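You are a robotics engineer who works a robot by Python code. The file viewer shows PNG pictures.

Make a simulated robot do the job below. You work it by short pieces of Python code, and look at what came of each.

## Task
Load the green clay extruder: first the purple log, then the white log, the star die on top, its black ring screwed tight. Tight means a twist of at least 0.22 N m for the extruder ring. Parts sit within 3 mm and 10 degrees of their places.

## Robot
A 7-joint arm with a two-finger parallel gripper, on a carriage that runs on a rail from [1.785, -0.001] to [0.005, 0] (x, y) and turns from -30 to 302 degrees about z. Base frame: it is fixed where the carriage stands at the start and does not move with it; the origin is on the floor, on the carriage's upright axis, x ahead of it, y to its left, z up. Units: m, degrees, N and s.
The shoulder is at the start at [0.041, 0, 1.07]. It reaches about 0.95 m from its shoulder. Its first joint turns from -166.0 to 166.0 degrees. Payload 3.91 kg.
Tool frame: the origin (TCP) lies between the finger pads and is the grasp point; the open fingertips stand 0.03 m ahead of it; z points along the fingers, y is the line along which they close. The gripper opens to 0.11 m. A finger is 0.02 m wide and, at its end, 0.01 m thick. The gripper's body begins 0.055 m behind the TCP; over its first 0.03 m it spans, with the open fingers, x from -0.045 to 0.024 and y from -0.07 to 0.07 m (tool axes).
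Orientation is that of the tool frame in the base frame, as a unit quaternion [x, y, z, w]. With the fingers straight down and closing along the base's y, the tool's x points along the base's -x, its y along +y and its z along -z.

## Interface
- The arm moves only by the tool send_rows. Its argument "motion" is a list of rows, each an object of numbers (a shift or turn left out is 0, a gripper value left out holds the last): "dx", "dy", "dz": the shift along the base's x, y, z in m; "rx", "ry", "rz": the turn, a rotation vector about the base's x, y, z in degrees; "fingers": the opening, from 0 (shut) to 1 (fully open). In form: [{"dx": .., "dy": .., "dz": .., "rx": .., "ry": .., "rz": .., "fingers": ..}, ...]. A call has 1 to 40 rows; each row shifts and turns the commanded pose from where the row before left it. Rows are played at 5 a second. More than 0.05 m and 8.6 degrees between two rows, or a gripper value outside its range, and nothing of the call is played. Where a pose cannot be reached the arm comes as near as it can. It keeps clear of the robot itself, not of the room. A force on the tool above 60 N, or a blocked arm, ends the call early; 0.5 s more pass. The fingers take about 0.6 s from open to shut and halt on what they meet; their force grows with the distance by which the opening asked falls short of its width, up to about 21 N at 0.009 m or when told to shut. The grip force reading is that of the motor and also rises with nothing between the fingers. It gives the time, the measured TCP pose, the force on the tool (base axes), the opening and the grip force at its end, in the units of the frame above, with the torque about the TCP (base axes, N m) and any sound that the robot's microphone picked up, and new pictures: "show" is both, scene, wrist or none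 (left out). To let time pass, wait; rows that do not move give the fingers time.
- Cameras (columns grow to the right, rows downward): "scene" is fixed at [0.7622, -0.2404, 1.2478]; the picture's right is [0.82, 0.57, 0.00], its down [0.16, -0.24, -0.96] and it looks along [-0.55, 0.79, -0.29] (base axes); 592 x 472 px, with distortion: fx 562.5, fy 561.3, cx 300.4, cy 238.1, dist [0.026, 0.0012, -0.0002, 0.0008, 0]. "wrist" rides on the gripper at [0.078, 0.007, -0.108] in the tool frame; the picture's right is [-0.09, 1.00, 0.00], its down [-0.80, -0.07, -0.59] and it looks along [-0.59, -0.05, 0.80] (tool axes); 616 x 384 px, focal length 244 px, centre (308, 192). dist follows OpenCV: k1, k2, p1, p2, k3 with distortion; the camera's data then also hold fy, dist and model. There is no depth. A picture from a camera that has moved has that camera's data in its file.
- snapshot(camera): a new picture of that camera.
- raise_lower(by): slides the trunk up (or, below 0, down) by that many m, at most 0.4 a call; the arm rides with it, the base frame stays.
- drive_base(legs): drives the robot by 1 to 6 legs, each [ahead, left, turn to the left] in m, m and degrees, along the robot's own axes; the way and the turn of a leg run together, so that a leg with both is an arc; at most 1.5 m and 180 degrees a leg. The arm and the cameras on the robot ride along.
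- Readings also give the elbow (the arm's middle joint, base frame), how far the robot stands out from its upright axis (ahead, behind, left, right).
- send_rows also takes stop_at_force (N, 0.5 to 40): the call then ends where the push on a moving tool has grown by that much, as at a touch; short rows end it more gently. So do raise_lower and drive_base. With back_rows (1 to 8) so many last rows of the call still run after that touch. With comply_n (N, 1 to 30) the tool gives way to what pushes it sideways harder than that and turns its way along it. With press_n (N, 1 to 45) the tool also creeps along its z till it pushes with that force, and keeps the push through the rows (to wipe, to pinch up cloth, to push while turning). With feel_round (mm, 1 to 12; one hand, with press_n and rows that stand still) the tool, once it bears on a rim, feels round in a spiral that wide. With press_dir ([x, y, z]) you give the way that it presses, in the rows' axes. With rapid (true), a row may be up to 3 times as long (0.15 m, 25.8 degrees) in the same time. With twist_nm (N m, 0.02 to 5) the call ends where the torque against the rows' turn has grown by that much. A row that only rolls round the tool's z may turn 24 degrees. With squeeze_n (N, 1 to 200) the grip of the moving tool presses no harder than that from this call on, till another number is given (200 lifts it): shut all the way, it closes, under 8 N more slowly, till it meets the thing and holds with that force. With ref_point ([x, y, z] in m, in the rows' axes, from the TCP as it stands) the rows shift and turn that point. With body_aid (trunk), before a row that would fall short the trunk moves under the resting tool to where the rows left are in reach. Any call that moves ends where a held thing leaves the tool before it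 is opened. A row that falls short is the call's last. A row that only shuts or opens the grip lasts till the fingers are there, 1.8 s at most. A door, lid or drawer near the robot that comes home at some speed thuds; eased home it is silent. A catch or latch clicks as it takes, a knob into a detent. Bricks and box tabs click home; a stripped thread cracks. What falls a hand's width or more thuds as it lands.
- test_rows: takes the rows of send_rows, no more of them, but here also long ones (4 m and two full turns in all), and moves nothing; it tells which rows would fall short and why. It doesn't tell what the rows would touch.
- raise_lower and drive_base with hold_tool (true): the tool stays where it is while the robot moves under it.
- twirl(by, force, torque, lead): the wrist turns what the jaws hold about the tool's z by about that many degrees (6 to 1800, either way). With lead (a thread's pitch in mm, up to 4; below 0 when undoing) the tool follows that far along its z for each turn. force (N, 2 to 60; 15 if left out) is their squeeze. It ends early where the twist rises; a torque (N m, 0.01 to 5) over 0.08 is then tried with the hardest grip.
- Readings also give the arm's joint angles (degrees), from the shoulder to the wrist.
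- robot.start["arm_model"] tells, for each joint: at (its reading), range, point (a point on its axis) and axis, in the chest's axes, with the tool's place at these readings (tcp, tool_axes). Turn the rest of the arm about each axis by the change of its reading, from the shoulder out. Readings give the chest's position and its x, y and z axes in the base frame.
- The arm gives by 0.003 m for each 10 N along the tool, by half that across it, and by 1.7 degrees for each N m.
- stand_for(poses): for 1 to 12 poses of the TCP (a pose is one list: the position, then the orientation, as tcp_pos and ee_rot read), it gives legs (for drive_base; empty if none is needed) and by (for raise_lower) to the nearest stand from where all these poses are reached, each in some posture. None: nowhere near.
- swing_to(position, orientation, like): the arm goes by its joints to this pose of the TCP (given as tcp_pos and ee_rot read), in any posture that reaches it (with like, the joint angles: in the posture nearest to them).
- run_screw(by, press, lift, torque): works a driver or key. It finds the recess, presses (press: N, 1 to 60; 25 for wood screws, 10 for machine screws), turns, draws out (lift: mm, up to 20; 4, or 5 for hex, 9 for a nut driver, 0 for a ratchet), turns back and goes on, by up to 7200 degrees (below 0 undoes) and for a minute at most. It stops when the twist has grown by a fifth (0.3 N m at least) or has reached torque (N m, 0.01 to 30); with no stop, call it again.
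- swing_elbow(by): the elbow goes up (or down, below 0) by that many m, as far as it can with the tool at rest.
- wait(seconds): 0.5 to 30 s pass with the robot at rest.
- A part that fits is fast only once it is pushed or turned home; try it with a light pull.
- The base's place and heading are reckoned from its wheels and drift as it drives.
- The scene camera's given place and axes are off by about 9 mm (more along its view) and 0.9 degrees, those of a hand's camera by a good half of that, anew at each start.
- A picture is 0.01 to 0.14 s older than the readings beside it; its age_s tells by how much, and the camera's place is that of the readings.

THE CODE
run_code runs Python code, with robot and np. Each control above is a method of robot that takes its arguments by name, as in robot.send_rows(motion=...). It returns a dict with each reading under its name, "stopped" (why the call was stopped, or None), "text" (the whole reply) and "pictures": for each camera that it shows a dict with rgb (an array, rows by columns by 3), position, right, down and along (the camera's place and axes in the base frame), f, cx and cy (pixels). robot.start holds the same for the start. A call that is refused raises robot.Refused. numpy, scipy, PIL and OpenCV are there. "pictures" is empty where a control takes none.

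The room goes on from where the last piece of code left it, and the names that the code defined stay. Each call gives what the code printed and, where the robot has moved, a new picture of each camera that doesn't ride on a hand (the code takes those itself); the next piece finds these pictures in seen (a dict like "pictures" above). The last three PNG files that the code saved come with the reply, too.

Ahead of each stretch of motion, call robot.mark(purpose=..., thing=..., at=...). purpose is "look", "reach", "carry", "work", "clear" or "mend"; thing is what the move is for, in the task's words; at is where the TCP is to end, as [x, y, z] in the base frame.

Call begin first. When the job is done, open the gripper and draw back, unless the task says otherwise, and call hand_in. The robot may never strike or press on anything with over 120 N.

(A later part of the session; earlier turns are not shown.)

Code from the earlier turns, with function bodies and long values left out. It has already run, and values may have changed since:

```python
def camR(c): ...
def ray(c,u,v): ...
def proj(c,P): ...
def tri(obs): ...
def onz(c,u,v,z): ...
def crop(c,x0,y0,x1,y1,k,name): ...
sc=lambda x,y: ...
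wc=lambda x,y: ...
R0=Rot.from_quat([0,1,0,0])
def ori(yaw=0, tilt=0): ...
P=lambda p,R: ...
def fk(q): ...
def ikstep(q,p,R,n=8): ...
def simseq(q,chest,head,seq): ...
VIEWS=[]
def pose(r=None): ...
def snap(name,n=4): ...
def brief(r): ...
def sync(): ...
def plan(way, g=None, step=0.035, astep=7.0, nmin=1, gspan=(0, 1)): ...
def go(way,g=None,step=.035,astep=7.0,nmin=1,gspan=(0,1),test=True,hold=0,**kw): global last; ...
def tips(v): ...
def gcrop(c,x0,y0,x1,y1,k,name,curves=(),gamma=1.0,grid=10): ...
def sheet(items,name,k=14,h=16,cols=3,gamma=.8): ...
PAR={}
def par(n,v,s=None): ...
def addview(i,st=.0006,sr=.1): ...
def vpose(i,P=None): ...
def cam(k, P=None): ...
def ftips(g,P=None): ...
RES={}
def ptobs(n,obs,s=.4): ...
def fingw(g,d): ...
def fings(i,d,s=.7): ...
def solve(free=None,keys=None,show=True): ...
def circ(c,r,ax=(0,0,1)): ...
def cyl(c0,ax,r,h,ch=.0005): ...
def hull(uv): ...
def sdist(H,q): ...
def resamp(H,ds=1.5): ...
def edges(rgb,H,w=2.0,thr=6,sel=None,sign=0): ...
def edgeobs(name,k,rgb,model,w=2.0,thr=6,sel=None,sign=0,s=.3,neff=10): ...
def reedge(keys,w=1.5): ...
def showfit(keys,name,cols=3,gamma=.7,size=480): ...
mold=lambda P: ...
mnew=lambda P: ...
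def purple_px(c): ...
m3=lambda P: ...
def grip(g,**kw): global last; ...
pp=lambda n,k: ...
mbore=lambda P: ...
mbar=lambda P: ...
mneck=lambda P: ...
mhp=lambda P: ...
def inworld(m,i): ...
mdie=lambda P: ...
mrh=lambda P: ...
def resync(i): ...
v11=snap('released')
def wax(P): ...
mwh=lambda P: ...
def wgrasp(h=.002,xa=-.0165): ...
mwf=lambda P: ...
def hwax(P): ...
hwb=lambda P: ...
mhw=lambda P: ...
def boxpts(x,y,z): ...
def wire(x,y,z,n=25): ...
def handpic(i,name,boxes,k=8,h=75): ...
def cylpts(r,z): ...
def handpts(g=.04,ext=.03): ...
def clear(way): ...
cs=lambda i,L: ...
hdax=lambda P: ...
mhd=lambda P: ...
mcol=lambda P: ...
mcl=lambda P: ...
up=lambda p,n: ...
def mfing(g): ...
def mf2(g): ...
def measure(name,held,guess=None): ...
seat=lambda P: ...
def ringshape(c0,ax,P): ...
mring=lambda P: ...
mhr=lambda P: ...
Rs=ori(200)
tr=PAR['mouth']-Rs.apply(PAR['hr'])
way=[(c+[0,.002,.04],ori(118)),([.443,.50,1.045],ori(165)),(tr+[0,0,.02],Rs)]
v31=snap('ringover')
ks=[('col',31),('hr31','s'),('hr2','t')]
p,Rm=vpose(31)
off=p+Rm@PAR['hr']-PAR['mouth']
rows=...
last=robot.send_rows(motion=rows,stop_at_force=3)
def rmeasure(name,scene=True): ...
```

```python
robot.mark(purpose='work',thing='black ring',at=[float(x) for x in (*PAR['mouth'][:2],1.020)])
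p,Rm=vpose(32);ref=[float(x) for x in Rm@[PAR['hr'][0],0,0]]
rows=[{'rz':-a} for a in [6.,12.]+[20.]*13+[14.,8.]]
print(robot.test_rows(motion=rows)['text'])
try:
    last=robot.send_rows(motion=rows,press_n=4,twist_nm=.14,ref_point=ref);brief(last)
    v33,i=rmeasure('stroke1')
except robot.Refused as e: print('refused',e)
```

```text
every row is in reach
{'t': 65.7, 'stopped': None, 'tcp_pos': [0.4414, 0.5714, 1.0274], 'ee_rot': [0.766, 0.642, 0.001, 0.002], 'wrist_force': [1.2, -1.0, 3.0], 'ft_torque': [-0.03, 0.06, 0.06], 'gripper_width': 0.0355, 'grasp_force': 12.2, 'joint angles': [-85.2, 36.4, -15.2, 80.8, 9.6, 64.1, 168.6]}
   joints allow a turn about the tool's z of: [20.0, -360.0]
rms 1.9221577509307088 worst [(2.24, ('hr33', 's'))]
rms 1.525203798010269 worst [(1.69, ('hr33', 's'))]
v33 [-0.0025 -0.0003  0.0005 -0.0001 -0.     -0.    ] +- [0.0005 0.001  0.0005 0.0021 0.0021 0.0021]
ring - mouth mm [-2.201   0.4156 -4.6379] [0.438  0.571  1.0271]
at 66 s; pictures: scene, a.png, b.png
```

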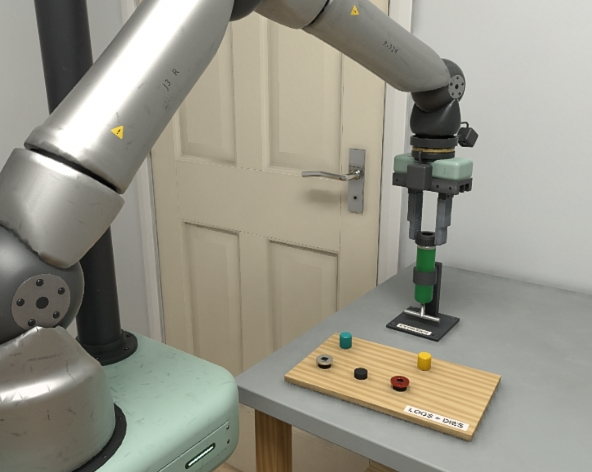

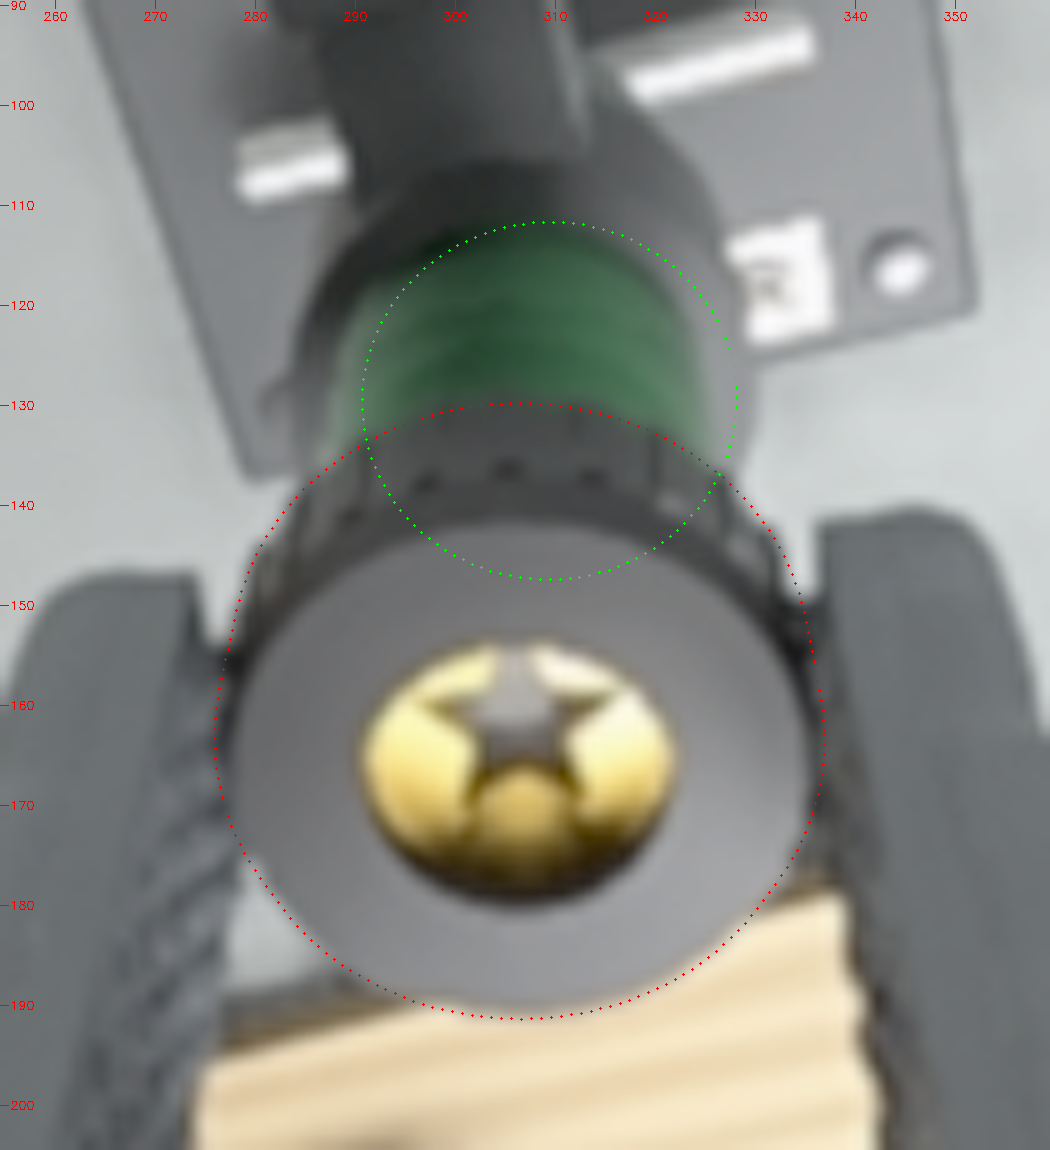

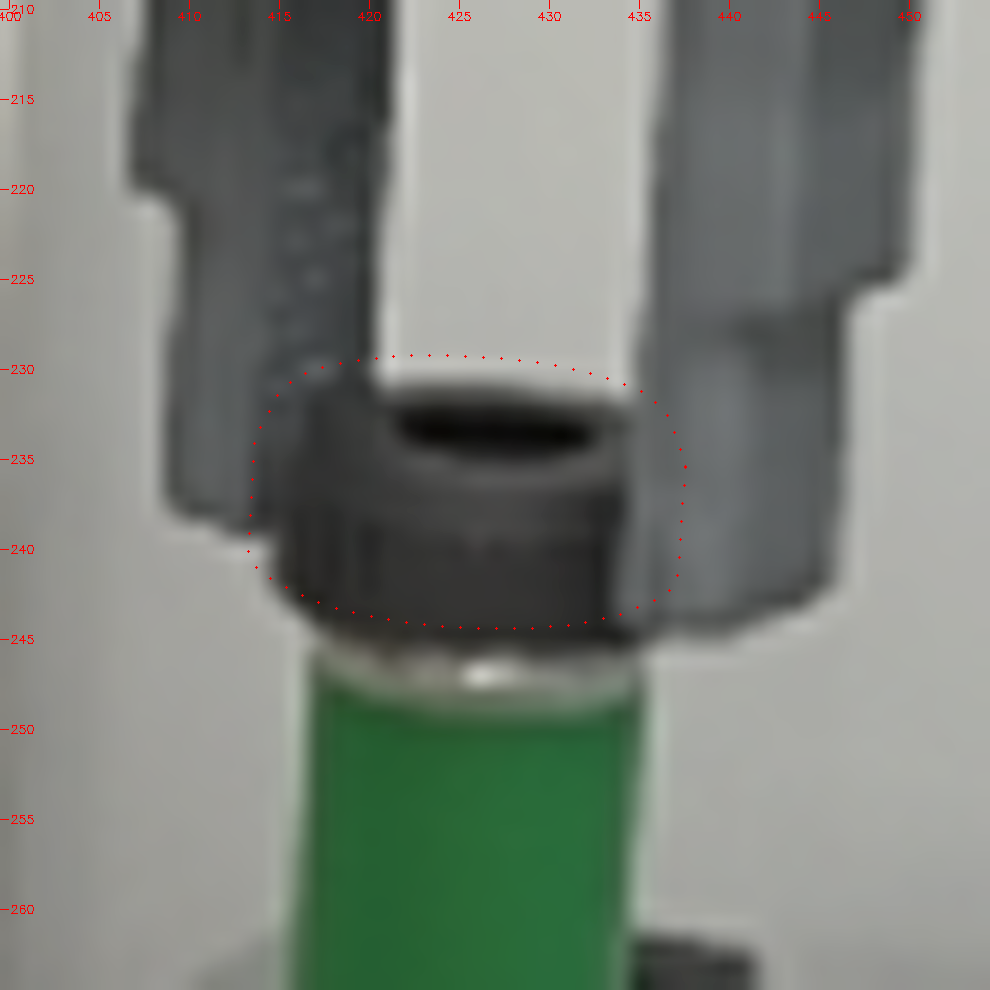

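```python
RES.pop(('hr33','s'),None)
def ringdepth(v,sel,z0):
    par('rz',[z0]);m=lambda P:ringshape(P['mouth']+[0,0,P['rz'][0]],(0,0,1),P)
    edgeobs('rz','s',v['s']['rgb'],m,w=2,sign=1,sel=sel);ks=[('rz','s')];solve(['rz'],ks,show=[]);reedge(ks);solve(['rz'],ks);RES.pop(ks[0]);return PAR['rz'][0]
d=ringdepth(v33,lambda p,n:(n[1]<-.8 and 422<p[0]<433) or (p[0]<417 and p[1]>241),-.0065)
assert d<-.0058
p,Rm=vpose(33);sh=Rm@[PAR['hr'][0],0,0]
rows=[{'fingers':.047/.11,'dz':.0007},{'dx':float(sh[0]),'dy':float(sh[1])}]+[{'rz':a} for a in [10.]+[23.]*14+[8.]]
print(robot.test_rows(motion=rows)['text'])
last=robot.send_rows(motion=rows);brief(last)
v34=snap('back1');addview(34,.001,.12)
def ringintool(i,z):
    par('hq',[0,0,z],[.002,.002,.0005]);m=lambda P:ringshape(P['hq'],(0,0,-1),P)
    edgeobs('hq','t',VIEWS[i]['w']['rgb'],m,w=3,sign=1,sel=lambda p,n:n[1]>-.5);ks=[('hq','t')];solve(['hq'],ks,show=[]);reedge(ks);solve(['hq'],ks);RES.pop(ks[0]);showfit(ks,'a.png',1,size=800);return PAR['hq'].copy()
hq=ringintool(34,vpose(34)[0][2]-.0005-PAR['mouth'][2]-d)
gcrop(v34['s'],400,210,455,265,18,'b.png',[resamp(hull(proj(cam('s'),ringshape(PAR['mouth']+[0,0,d],(0,0,1),PAR))),1)[0],proj(cam('s'),vpose(34)[0]+ftips(v34['g'])@vpose(34)[1].T)],.9,5)
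```

```text
rms 0.635161309767184 worst [(0.64, ('rz', 's'))]
rms 0.620863987988472 worst [(0.62, ('rz', 's'))]
rz [-0.0068] +- [0.0002]
every row is in reach
{'t': 70.0, 'stopped': None, 'tcp_pos': [0.4402, 0.5696, 1.0251], 'ee_rot': [0.866, 0.5, 0.0, 0.002], 'wrist_force': [1.0, -1.0, 0.2], 'ft_torque': [0.0, -0.05, -0.06], 'gripper_width': 0.0475, 'grasp_force': 0.1, 'joint angles': [-41.8, 48.2, 57.3, 81.0, -41.2, 73.1, -137.9]}
   joints allow a turn about the tool's z of: [350.0, -40.0]
rms 0.6991261604050794 worst [(0.71, ('hq', 't'))]
rms 0.5307699241405672 worst [(0.54, ('hq', 't'))]
hq [-0.0003  0.0004  0.031 ] +- [0.0003 0.0001 0.0004]
at 70 s; pictures: scene, a.png, b.png
```

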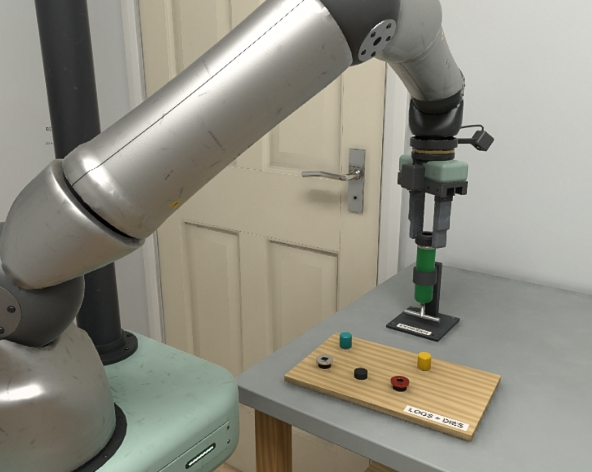

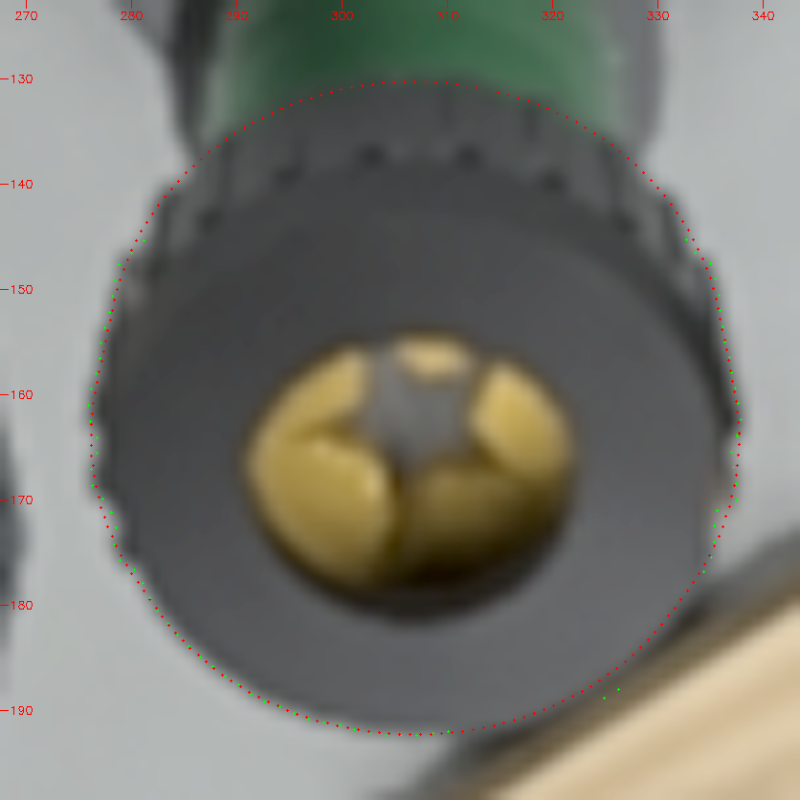

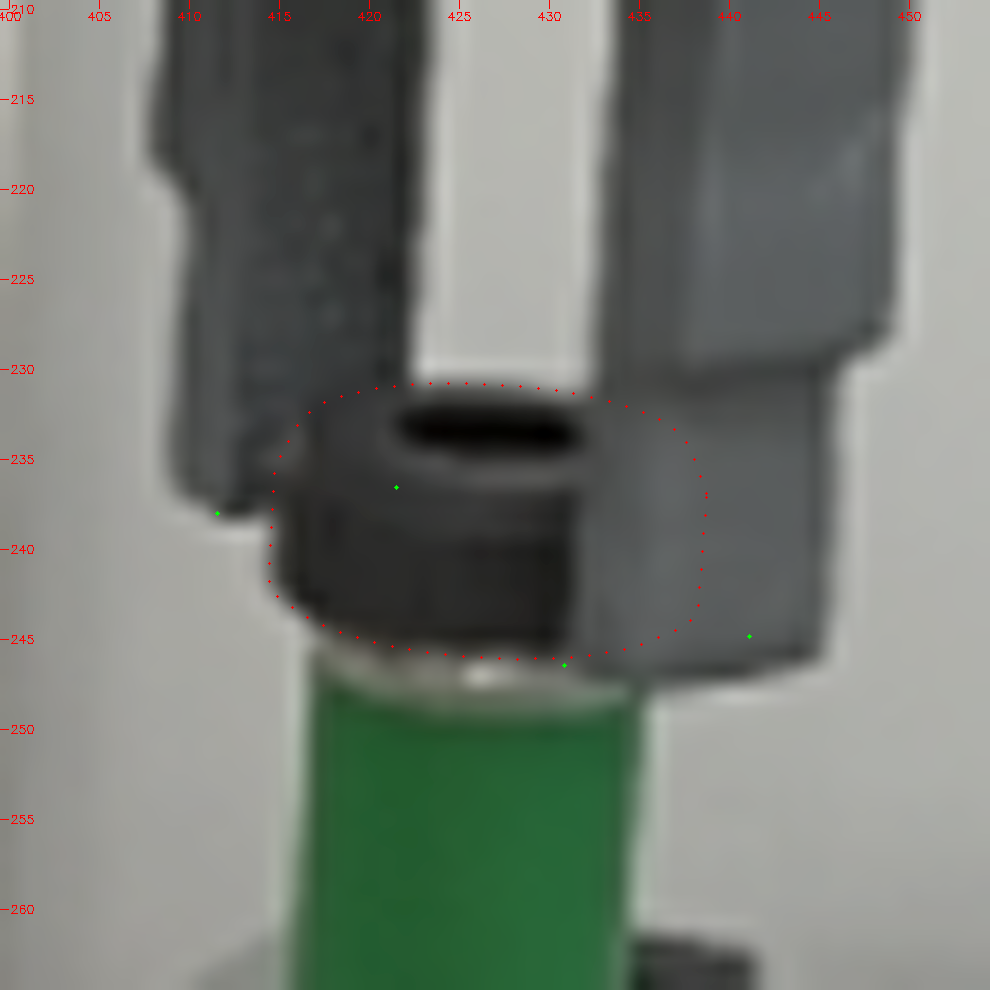

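```python
grip(0,squeeze_n=11)
rows=[{'rz':-a} for a in [8.,14.]+[19.]*16+[10.]]
print(robot.test_rows(motion=rows)['text'])
last=robot.send_rows(motion=rows,press_n=3,twist_nm=.15);brief(last)
v35=snap('stroke2');addview(35,.001,.12)
gcrop(v35['w'],255,90,360,205,10,'a.png',[],.7)
gcrop(v35['s'],400,210,455,265,18,'b.png',[resamp(hull(proj(cam('s'),ringshape(PAR['mouth']+[0,0,d],(0,0,1),PAR))),1)[0]],.9,5)
```

```text
{'t': 71.0, 'stopped': None, 'tcp_pos': [0.4402, 0.5696, 1.0252], 'ee_rot': [0.866, 0.5, 0.0, 0.002], 'wrist_force': [0.3, 0.8, -0.4], 'ft_torque': [-0.03, 0.0, 0.02], 'gripper_width': 0.0345, 'grasp_force': 10.2, 'joint angles': [-41.8, 48.2, 57.3, 81.1, -41.1, 73.1, -137.9]}
   mean force: [-0.06, 0.05, -0.18]
   joints allow a turn about the tool's z of: [350.0, -40.0]
every row is in reach
{'t': 75.3, 'stopped': None, 'tcp_pos': [0.4407, 0.5691, 1.0233], 'ee_rot': [0.745, 0.667, 0.001, -0.001], 'wrist_force': [-0.5, -0.4, 2.5], 'ft_torque': [-0.01, -0.02, 0.02], 'gripper_width': 0.0344, 'grasp_force': 10.3, 'joint angles': [-85.7, 36.4, -15.9, 81.4, 10.3, 63.5, 164.4]}
   joints allow a turn about the tool's z of: [20.0, -360.0]
at 75 s; pictures: scene, a.png, b.png
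```

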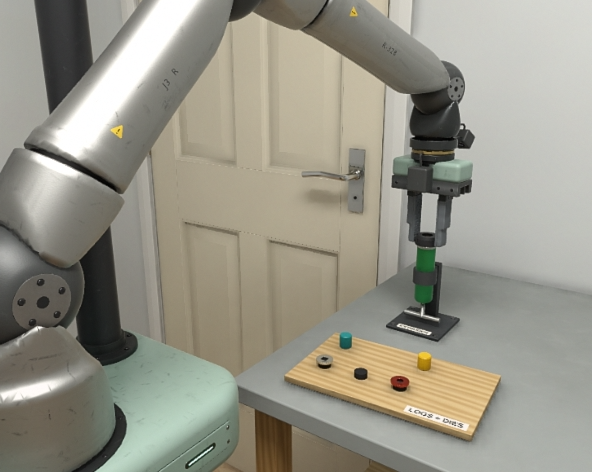

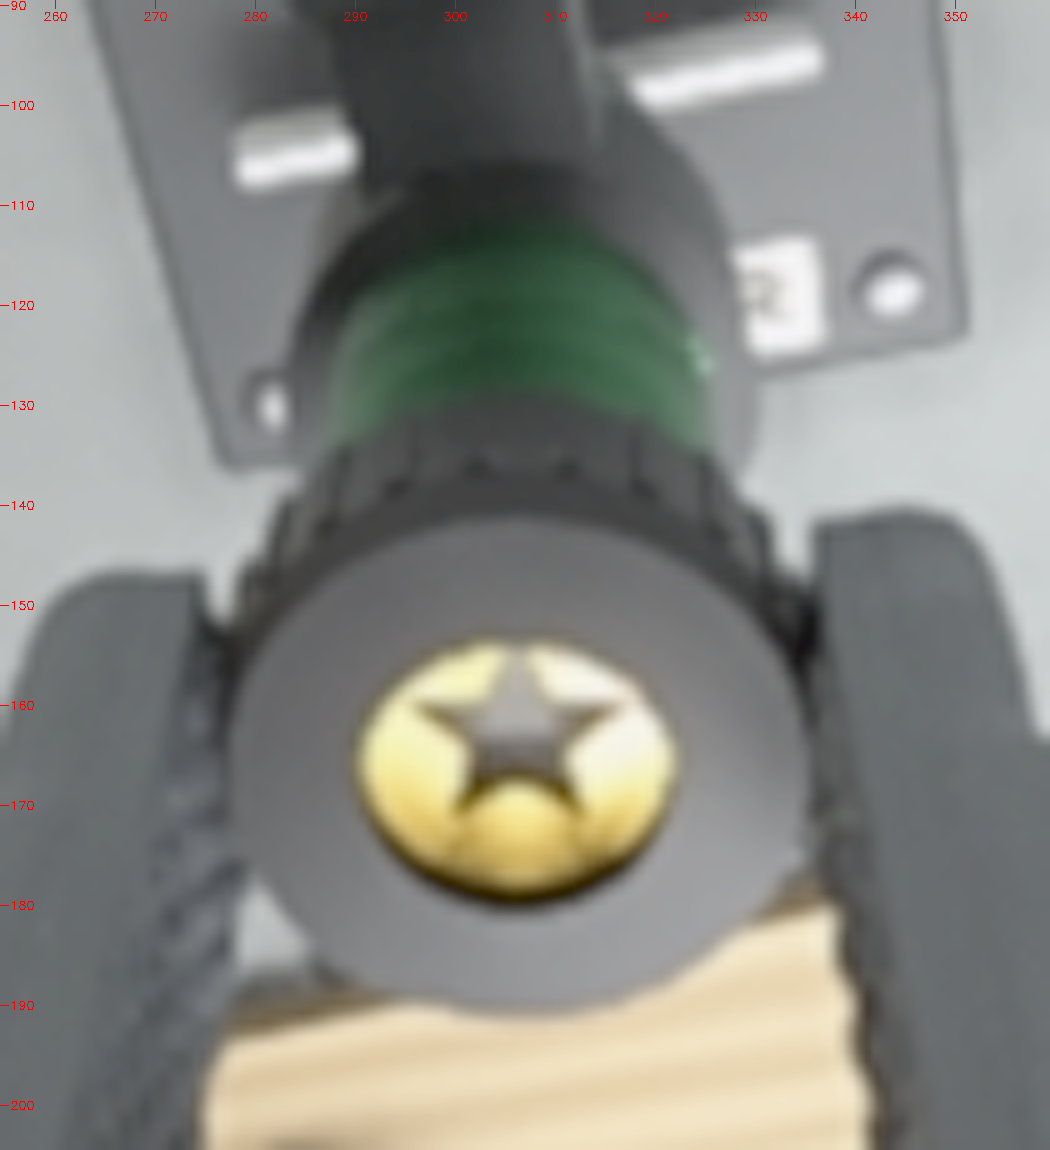

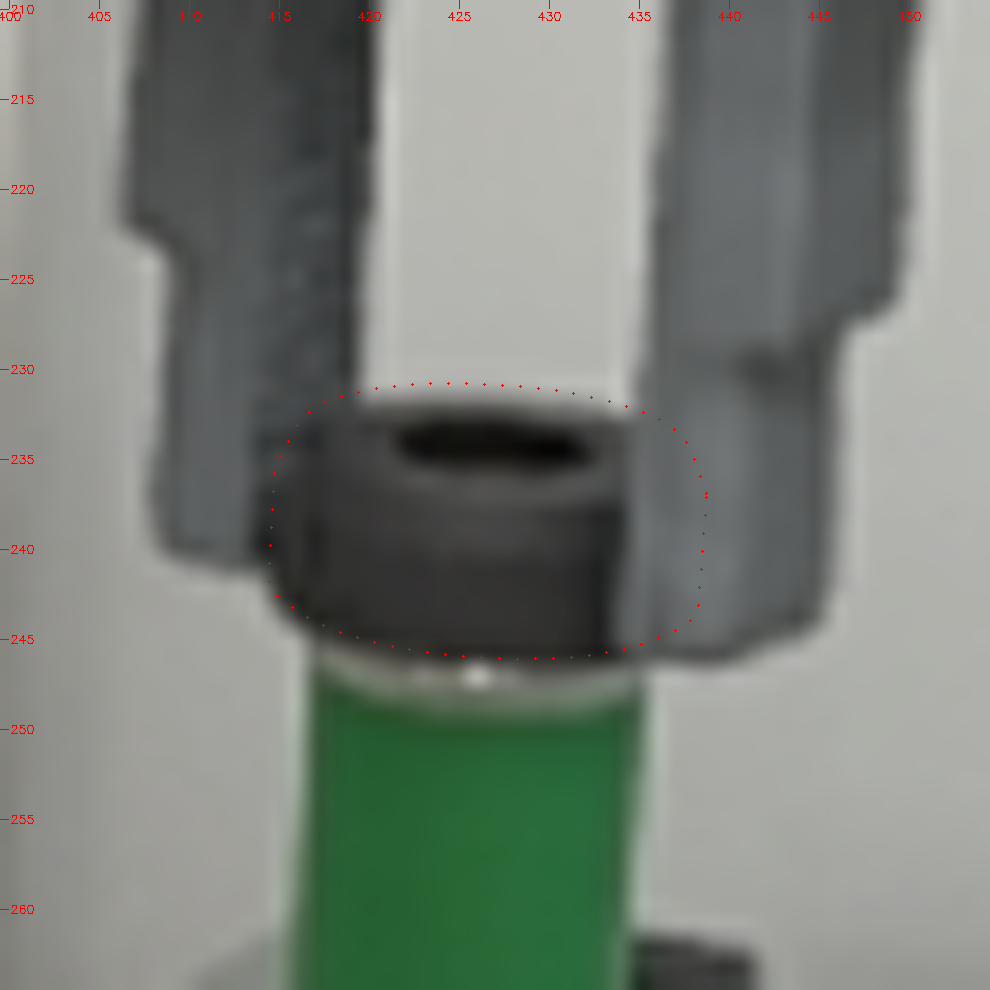

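```python
selr=lambda p,n:(n[1]<-.8 and 423<p[0]<432)
print(ringdepth(v33,selr,-.0068),ringdepth(v34,selr,-.0068));d=ringdepth(v35,selr,-.0082)
def back(total=336,dz=.001):
    global last
    n=int(np.ceil((total-18)/23));rows=[{'fingers':.046/.11,'dz':dz},{'rz':4.}]+[{'rz':float((total-14)/n)}]*n+[{'rz':10.}]
    t=robot.test_rows(motion=rows)['text'];assert t.startswith('every row'),t
    last=robot.send_rows(motion=rows);brief(last)
back()
v36=snap('back2');addview(36,.001,.12)
hq=ringintool(36,vpose(36)[0][2]-.0005-PAR['mouth'][2]-d)
assert np.hypot(*hq[:2])<.0012
grip(0,squeeze_n=11)
rows=[{'rz':-a} for a in [8.,14.]+[19.]*16+[10.]]
last=robot.send_rows(motion=rows,press_n=3,twist_nm=.15);brief(last)
v37=snap('stroke3');addview(37,.001,.12)
gcrop(v37['w'],255,90,360,205,10,'a.png',[],.7)
gcrop(v37['s'],400,210,455,265,18,'b.png',[resamp(hull(proj(cam('s'),ringshape(PAR['mouth']+[0,0,d],(0,0,1),PAR))),1)[0]],.9,5)
```

```text
rms 0.6290266930435419 worst [(0.63, ('rz', 's'))]
rms 0.5332233071118995 worst [(0.53, ('rz', 's'))]
rz [-0.0069] +- [0.0002]
rms 0.6290266930435419 worst [(0.63, ('rz', 's'))]
rms 0.5446796578703237 worst [(0.54, ('rz', 's'))]
rz [-0.0069] +- [0.0002]
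-0.006942146077643983 -0.006887194272103275
rms 0.44823731456177646 worst [(0.45, ('rz', 's'))]
rms 0.47216335171483764 worst [(0.47, ('rz', 's'))]
rz [-0.0084] +- [0.0002]
{'t': 79.2, 'stopped': None, 'tcp_pos': [0.4402, 0.5694, 1.0229], 'ee_rot': [0.866, 0.499, 0.0, 0.002], 'wrist_force': [-0.8, 0.0, -0.4], 'ft_torque': [-0.02, -0.04, 0.01], 'gripper_width': 0.0453, 'grasp_force': 0.1, 'joint angles': [-42.3, 47.9, 56.3, 81.2, -40.5, 72.5, -138.2]}
   joints allow a turn about the tool's z of: [360.0, -40.0]
rms 1.072088480938286 worst [(1.09, ('hq', 't'))]
rms 0.3988380450607476 worst [(0.4, ('hq', 't'))]
hq [ 0.0004 -0.      0.0307] +- [0.0003 0.0001 0.0003]
{'t': 79.9, 'stopped': None, 'tcp_pos': [0.4406, 0.5692, 1.0228], 'ee_rot': [0.866, 0.499, -0.001, 0.003], 'wrist_force': [-0.6, 0.0, -0.6], 'ft_torque': [-0.02, 0.03, 0.0], 'gripper_width': 0.0351, 'grasp_force': 10.0, 'joint angles': [-42.2, 47.8, 56.3, 81.2, -40.5, 72.5, -138.3]}
   mean force: [-0.05, -0.19, -0.07]
   joints allow a turn about the tool's z of: [360.0, -40.0]
{'t': 84.1, 'stopped': None, 'tcp_pos': [0.4398, 0.5697, 1.0188], 'ee_rot': [0.742, 0.67, 0.003, -0.001], 'wrist_force': [-0.5, 0.2, 2.1], 'ft_torque': [0.0, 0.02, 0.02], 'gripper_width': 0.0343, 'grasp_force': 9.5, 'joint angles': [-86.3, 36.6, -16.7, 81.7, 10.9, 63.1, 163.5]}
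   joints allow a turn about the tool's z of: [20.0, -360.0]
at 84 s; pictures: scene, a.png, b.png
```

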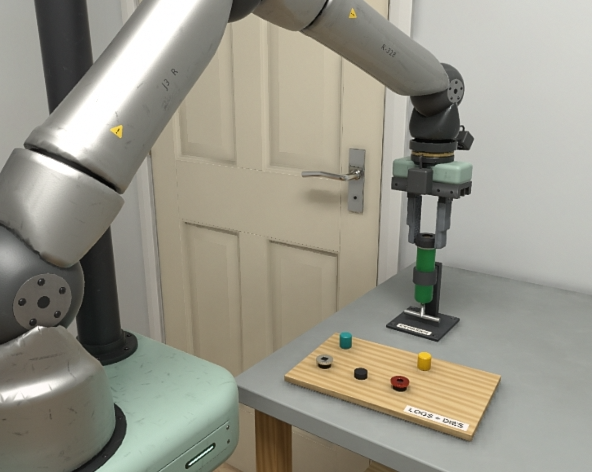

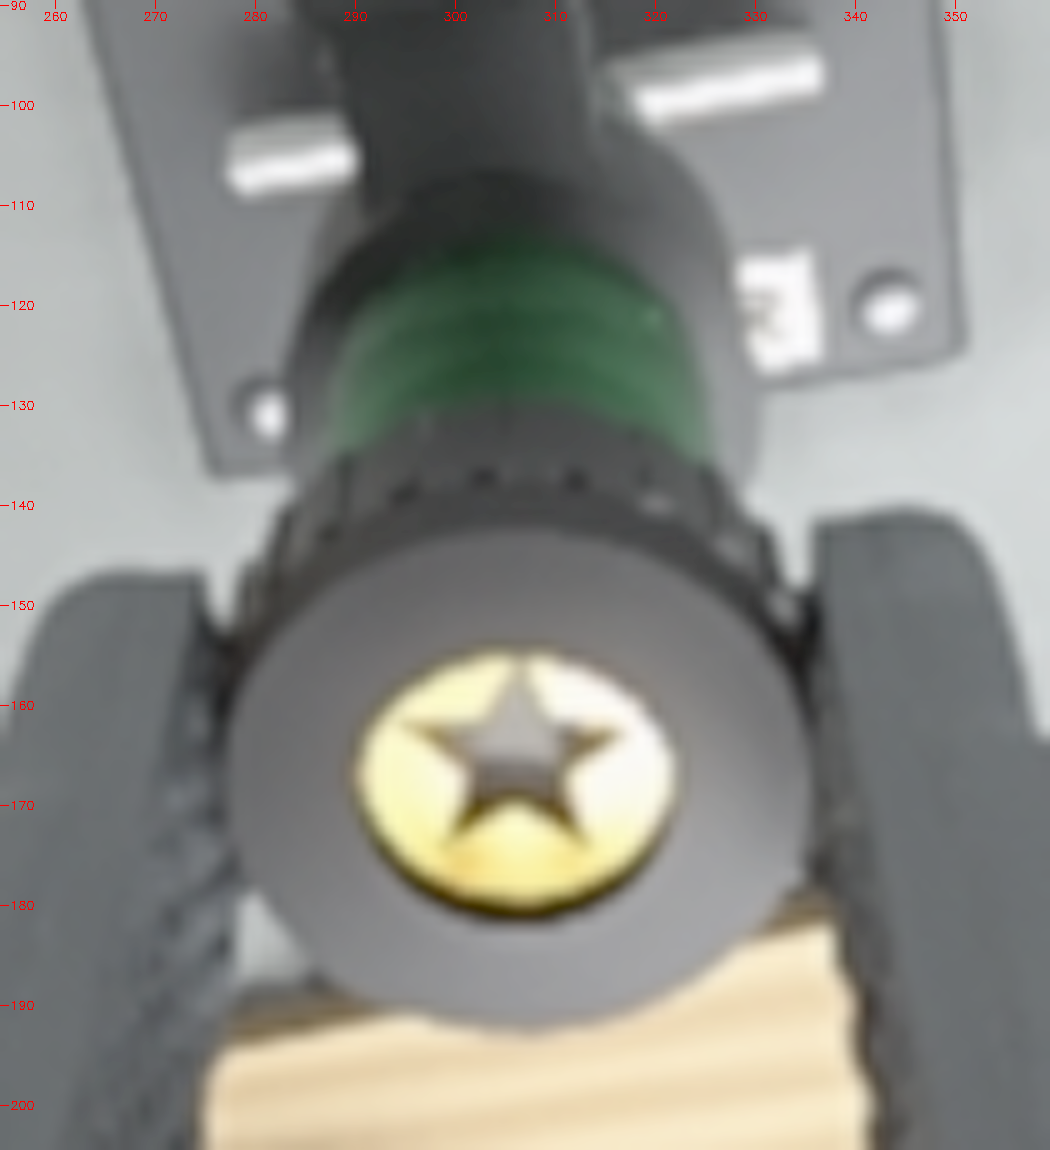

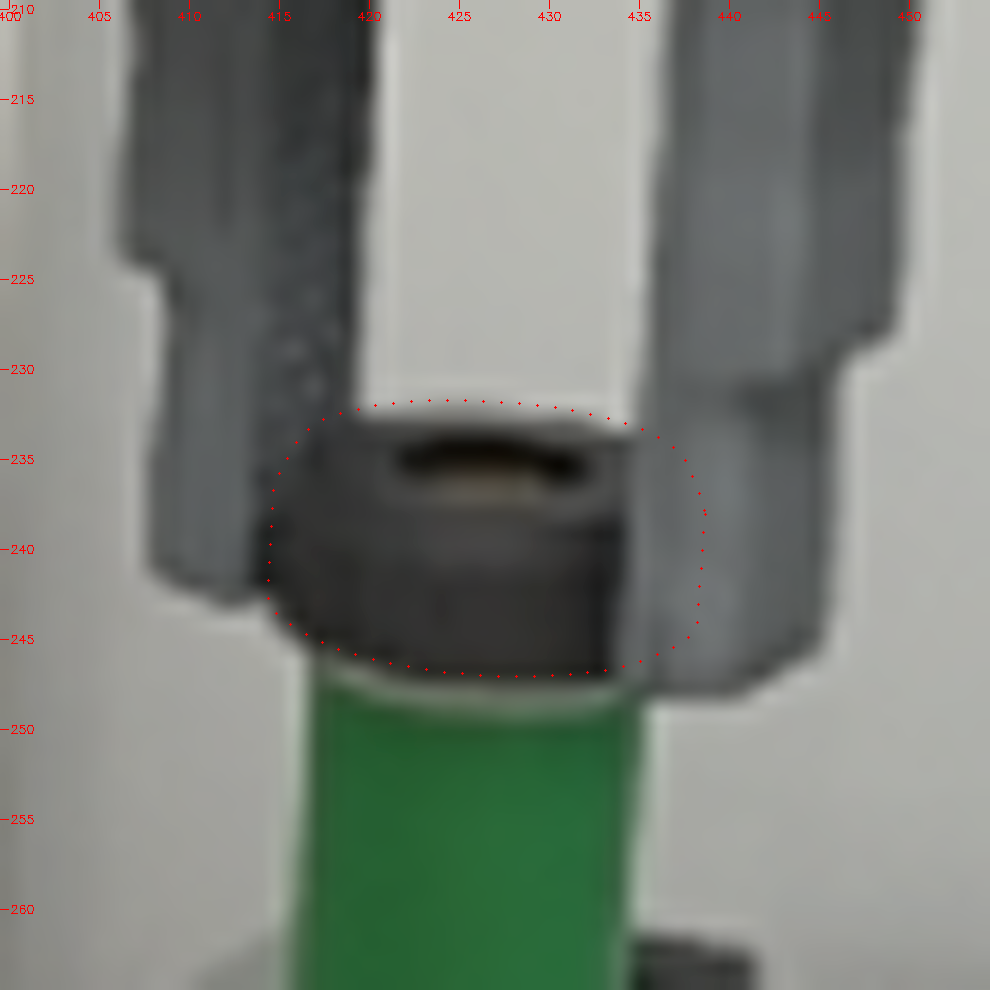

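```python
d=ringdepth(v37,selr,-.0099)
back(dz=.0022)
v38=snap('back3');addview(38,.001,.12)
hq=ringintool(38,vpose(38)[0][2]-.0005-PAR['mouth'][2]-d)
assert np.hypot(*hq[:2])<.0012
grip(0,squeeze_n=11)
rows=[{'rz':-a} for a in [8.]+[14.]*23+[6.]]
last=robot.send_rows(motion=rows,press_n=3,twist_nm=.13);brief(last)
v39=snap('stroke4');addview(39,.001,.12)
gcrop(v39['w'],255,90,360,205,10,'a.png',[],.7)
gcrop(v39['s'],400,210,455,265,18,'b.png',[resamp(hull(proj(cam('s'),ringshape(PAR['mouth']+[0,0,d],(0,0,1),PAR))),1)[0]],.9,5)
yaw=lambda:(pose()[1]*R0.inv()).as_euler('zyx',degrees=True)[0];print(yaw())
```

```text
rms 1.3898455520067454 worst [(1.39, ('rz', 's'))]
rms 1.2362137094796546 worst [(1.24, ('rz', 's'))]
rz [-0.01] +- [0.0003]
{'t': 87.9, 'stopped': None, 'tcp_pos': [0.4402, 0.5702, 1.0226], 'ee_rot': [0.866, 0.5, 0.002, 0.003], 'wrist_force': [0.3, -0.2, 0.5], 'ft_torque': [-0.02, -0.02, -0.01], 'gripper_width': 0.0451, 'grasp_force': 0.1, 'joint angles': [-42.6, 47.6, 55.7, 81.3, -40.2, 72.1, -138.3]}
   joints allow a turn about the tool's z of: [360.0, -40.0]
rms 0.3566590736955083 worst [(0.36, ('hq', 't'))]
rms 0.35673284492404156 worst [(0.36, ('hq', 't'))]
hq [-0.0003  0.0007  0.0313] +- [0.0003 0.0001 0.0003]
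{'t': 88.6, 'stopped': None, 'tcp_pos': [0.4402, 0.5703, 1.0198], 'ee_rot': [0.866, 0.501, 0.002, 0.003], 'wrist_force': [1.0, -0.2, 1.1], 'ft_torque': [0.02, 0.04, -0.05], 'gripper_width': 0.0353, 'grasp_force': 9.9, 'joint angles': [-42.5, 47.7, 55.6, 81.4, -40.2, 72.0, -138.4]}
   mean force: [0.46, 0.01, -0.3]
   joints allow a turn about the tool's z of: [360.0, -40.0]
{'t': 91.2, 'stopped': 'stopped in row 11: the torque grew by the amount asked; the commanded pose is now the measured one', 'tcp_pos': [0.4404, 0.5706, 1.0198], 'ee_rot': [0.862, -0.508, 0.001, 0.0], 'wrist_force': [0.5, 1.5, 0.2], 'ft_torque': [0.02, -0.01, -0.12], 'gripper_width': 0.0345, 'grasp_force': 10.2, 'joint angles': [-56.3, 39.0, 29.7, 81.4, -20.1, 64.9, -30.1]}
   joints allow a turn about the tool's z of: [230.0, -160.0]
   stopped in row 11: the torque grew by the amount asked; the commanded pose is now the measured one
118.97595117717101
at 91 s; pictures: scene, a.png, b.png
```

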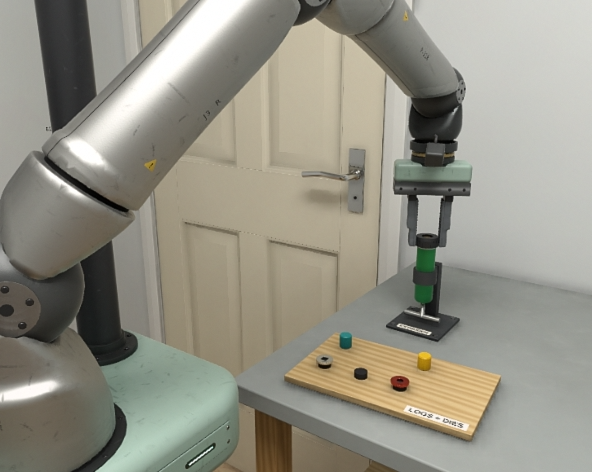

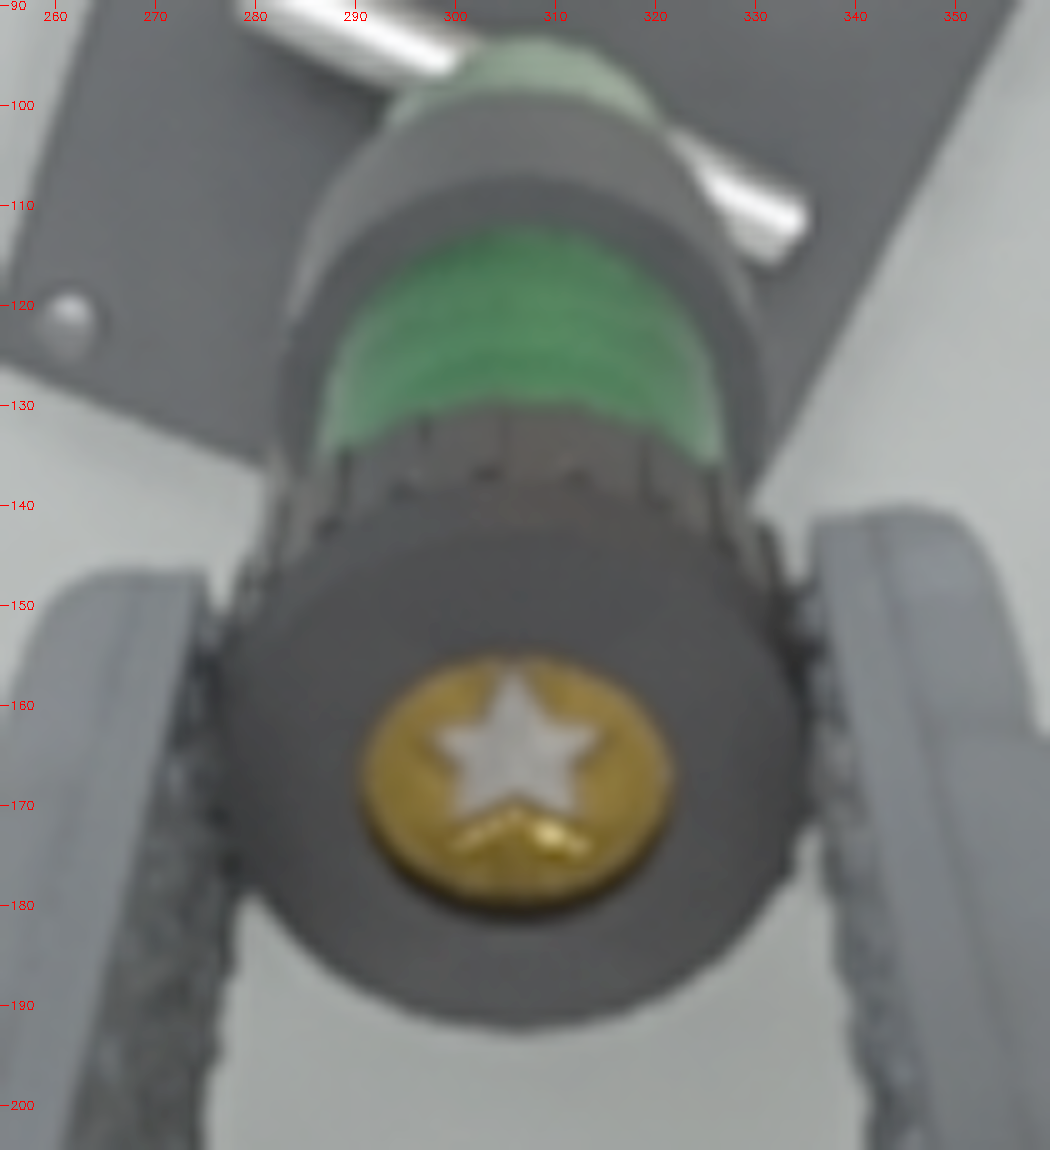

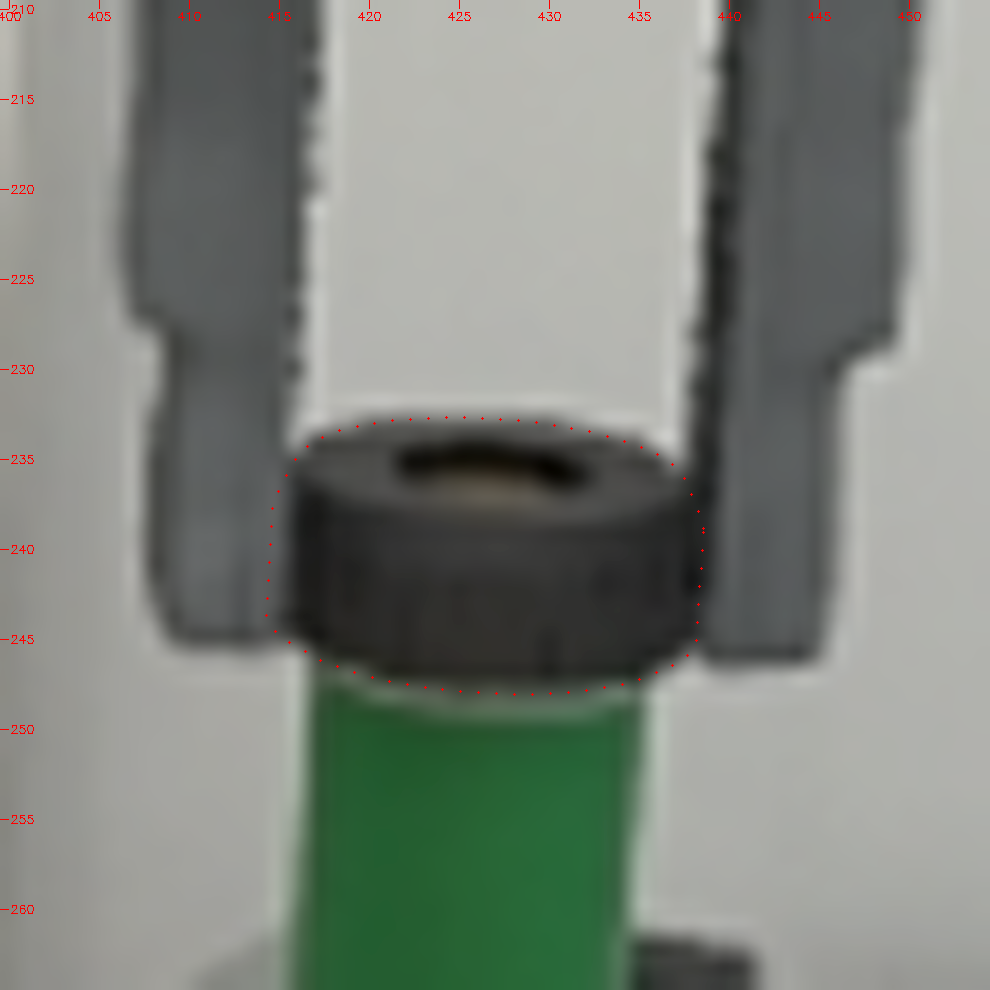

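```python
last=robot.send_rows(motion=[{'fingers':0.},{'rz':-1.},{'rz':-1.5},{'rz':-1.5},{'rz':-1.}],squeeze_n=200,twist_nm=.45);brief(last);print(yaw())
v40=snap('tight1')
gcrop(v40['w'],255,90,360,205,10,'a.png',[],.7)
```

```text
{'t': 92.4, 'stopped': None, 'tcp_pos': [0.4405, 0.5706, 1.0198], 'ee_rot': [0.842, -0.539, 0.0, 0.0], 'wrist_force': [0.6, -0.3, 0.3], 'ft_torque': [0.14, -0.06, 0.2], 'gripper_width': 0.0341, 'grasp_force': 20.7, 'joint angles': [-56.9, 38.8, 28.8, 81.4, -19.4, 64.8, -26.4]}
   joints allow a turn about the tool's z of: [230.0, -170.0]
114.7499288109099
at 92 s; pictures: scene, a.png
```

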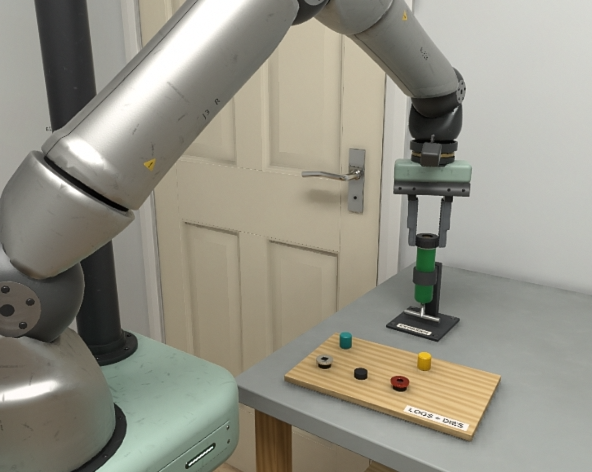

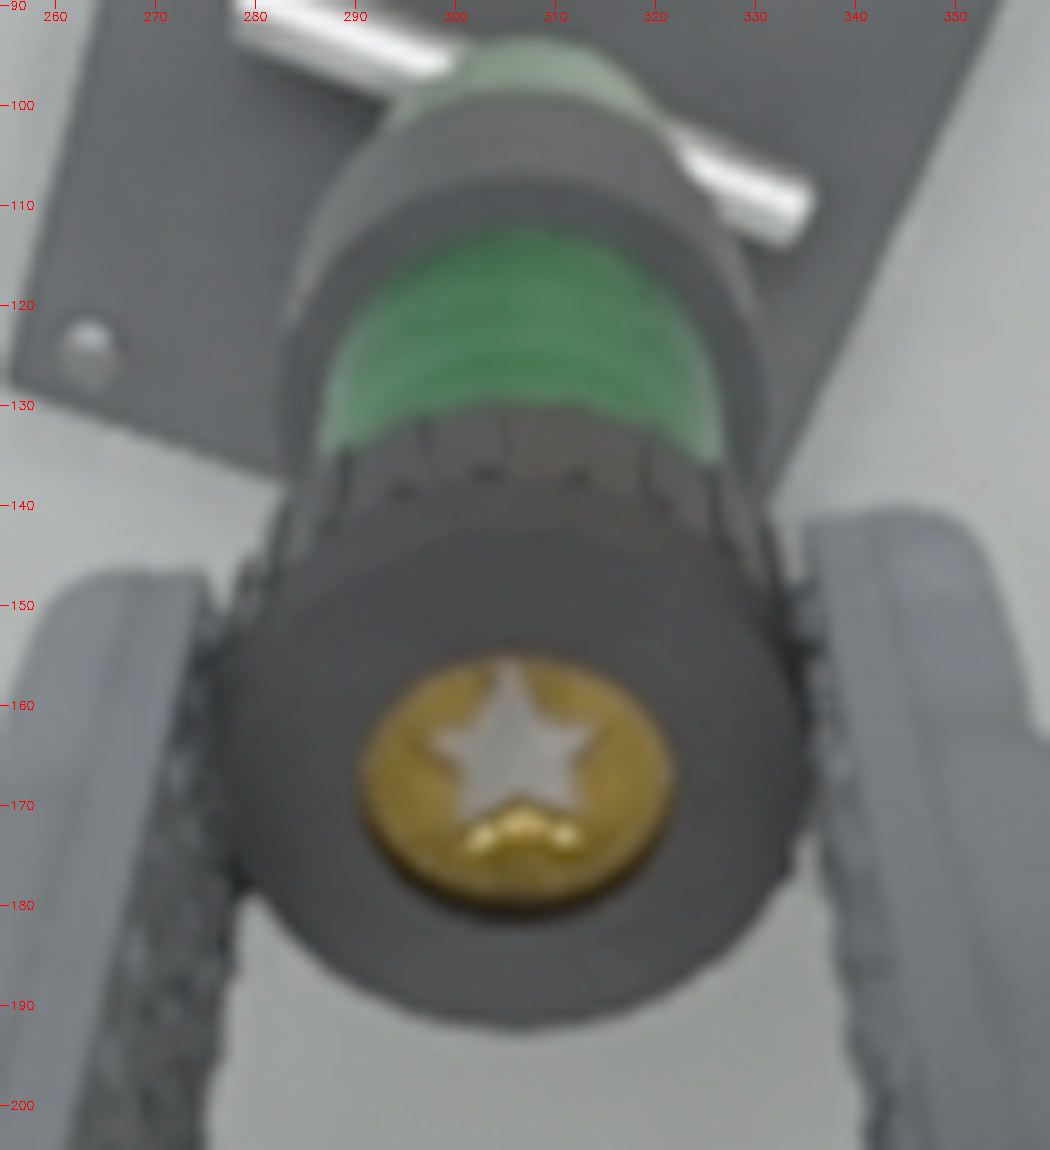

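```python
for k in range(4):
    last=robot.send_rows(motion=[{'rz':-1.},{'rz':-1.5},{'rz':-1.5},{'rz':-1.}],twist_nm=.2);brief(last);print(yaw())
    if last['stopped'] or last['ft_torque'][2]>=.30 or last['ft_torque'][2]<.15: break
v41=snap('tight2')
gcrop(v41['w'],255,90,360,205,10,'a.png',[],.7)
gcrop(v41['s'],400,210,455,265,18,'b.png',[resamp(hull(proj(cam('s'),ringshape(PAR['mouth']+[0,0,-.0105],(0,0,1),PAR))),1)[0]],.9,5)
```

```text
{'t': 93.4, 'stopped': None, 'tcp_pos': [0.4406, 0.5706, 1.0198], 'ee_rot': [0.819, -0.574, 0.0, 0.0], 'wrist_force': [-0.6, 0.4, 0.3], 'ft_torque': [-0.01, 0.01, 0.3], 'gripper_width': 0.0341, 'grasp_force': 21.0, 'joint angles': [-57.5, 38.6, 27.7, 81.4, -18.7, 64.6, -22.0]}
   joints allow a turn about the tool's z of: [220.0, -170.0]
109.95025344091728
at 93 s; pictures: scene, a.png, b.png
```

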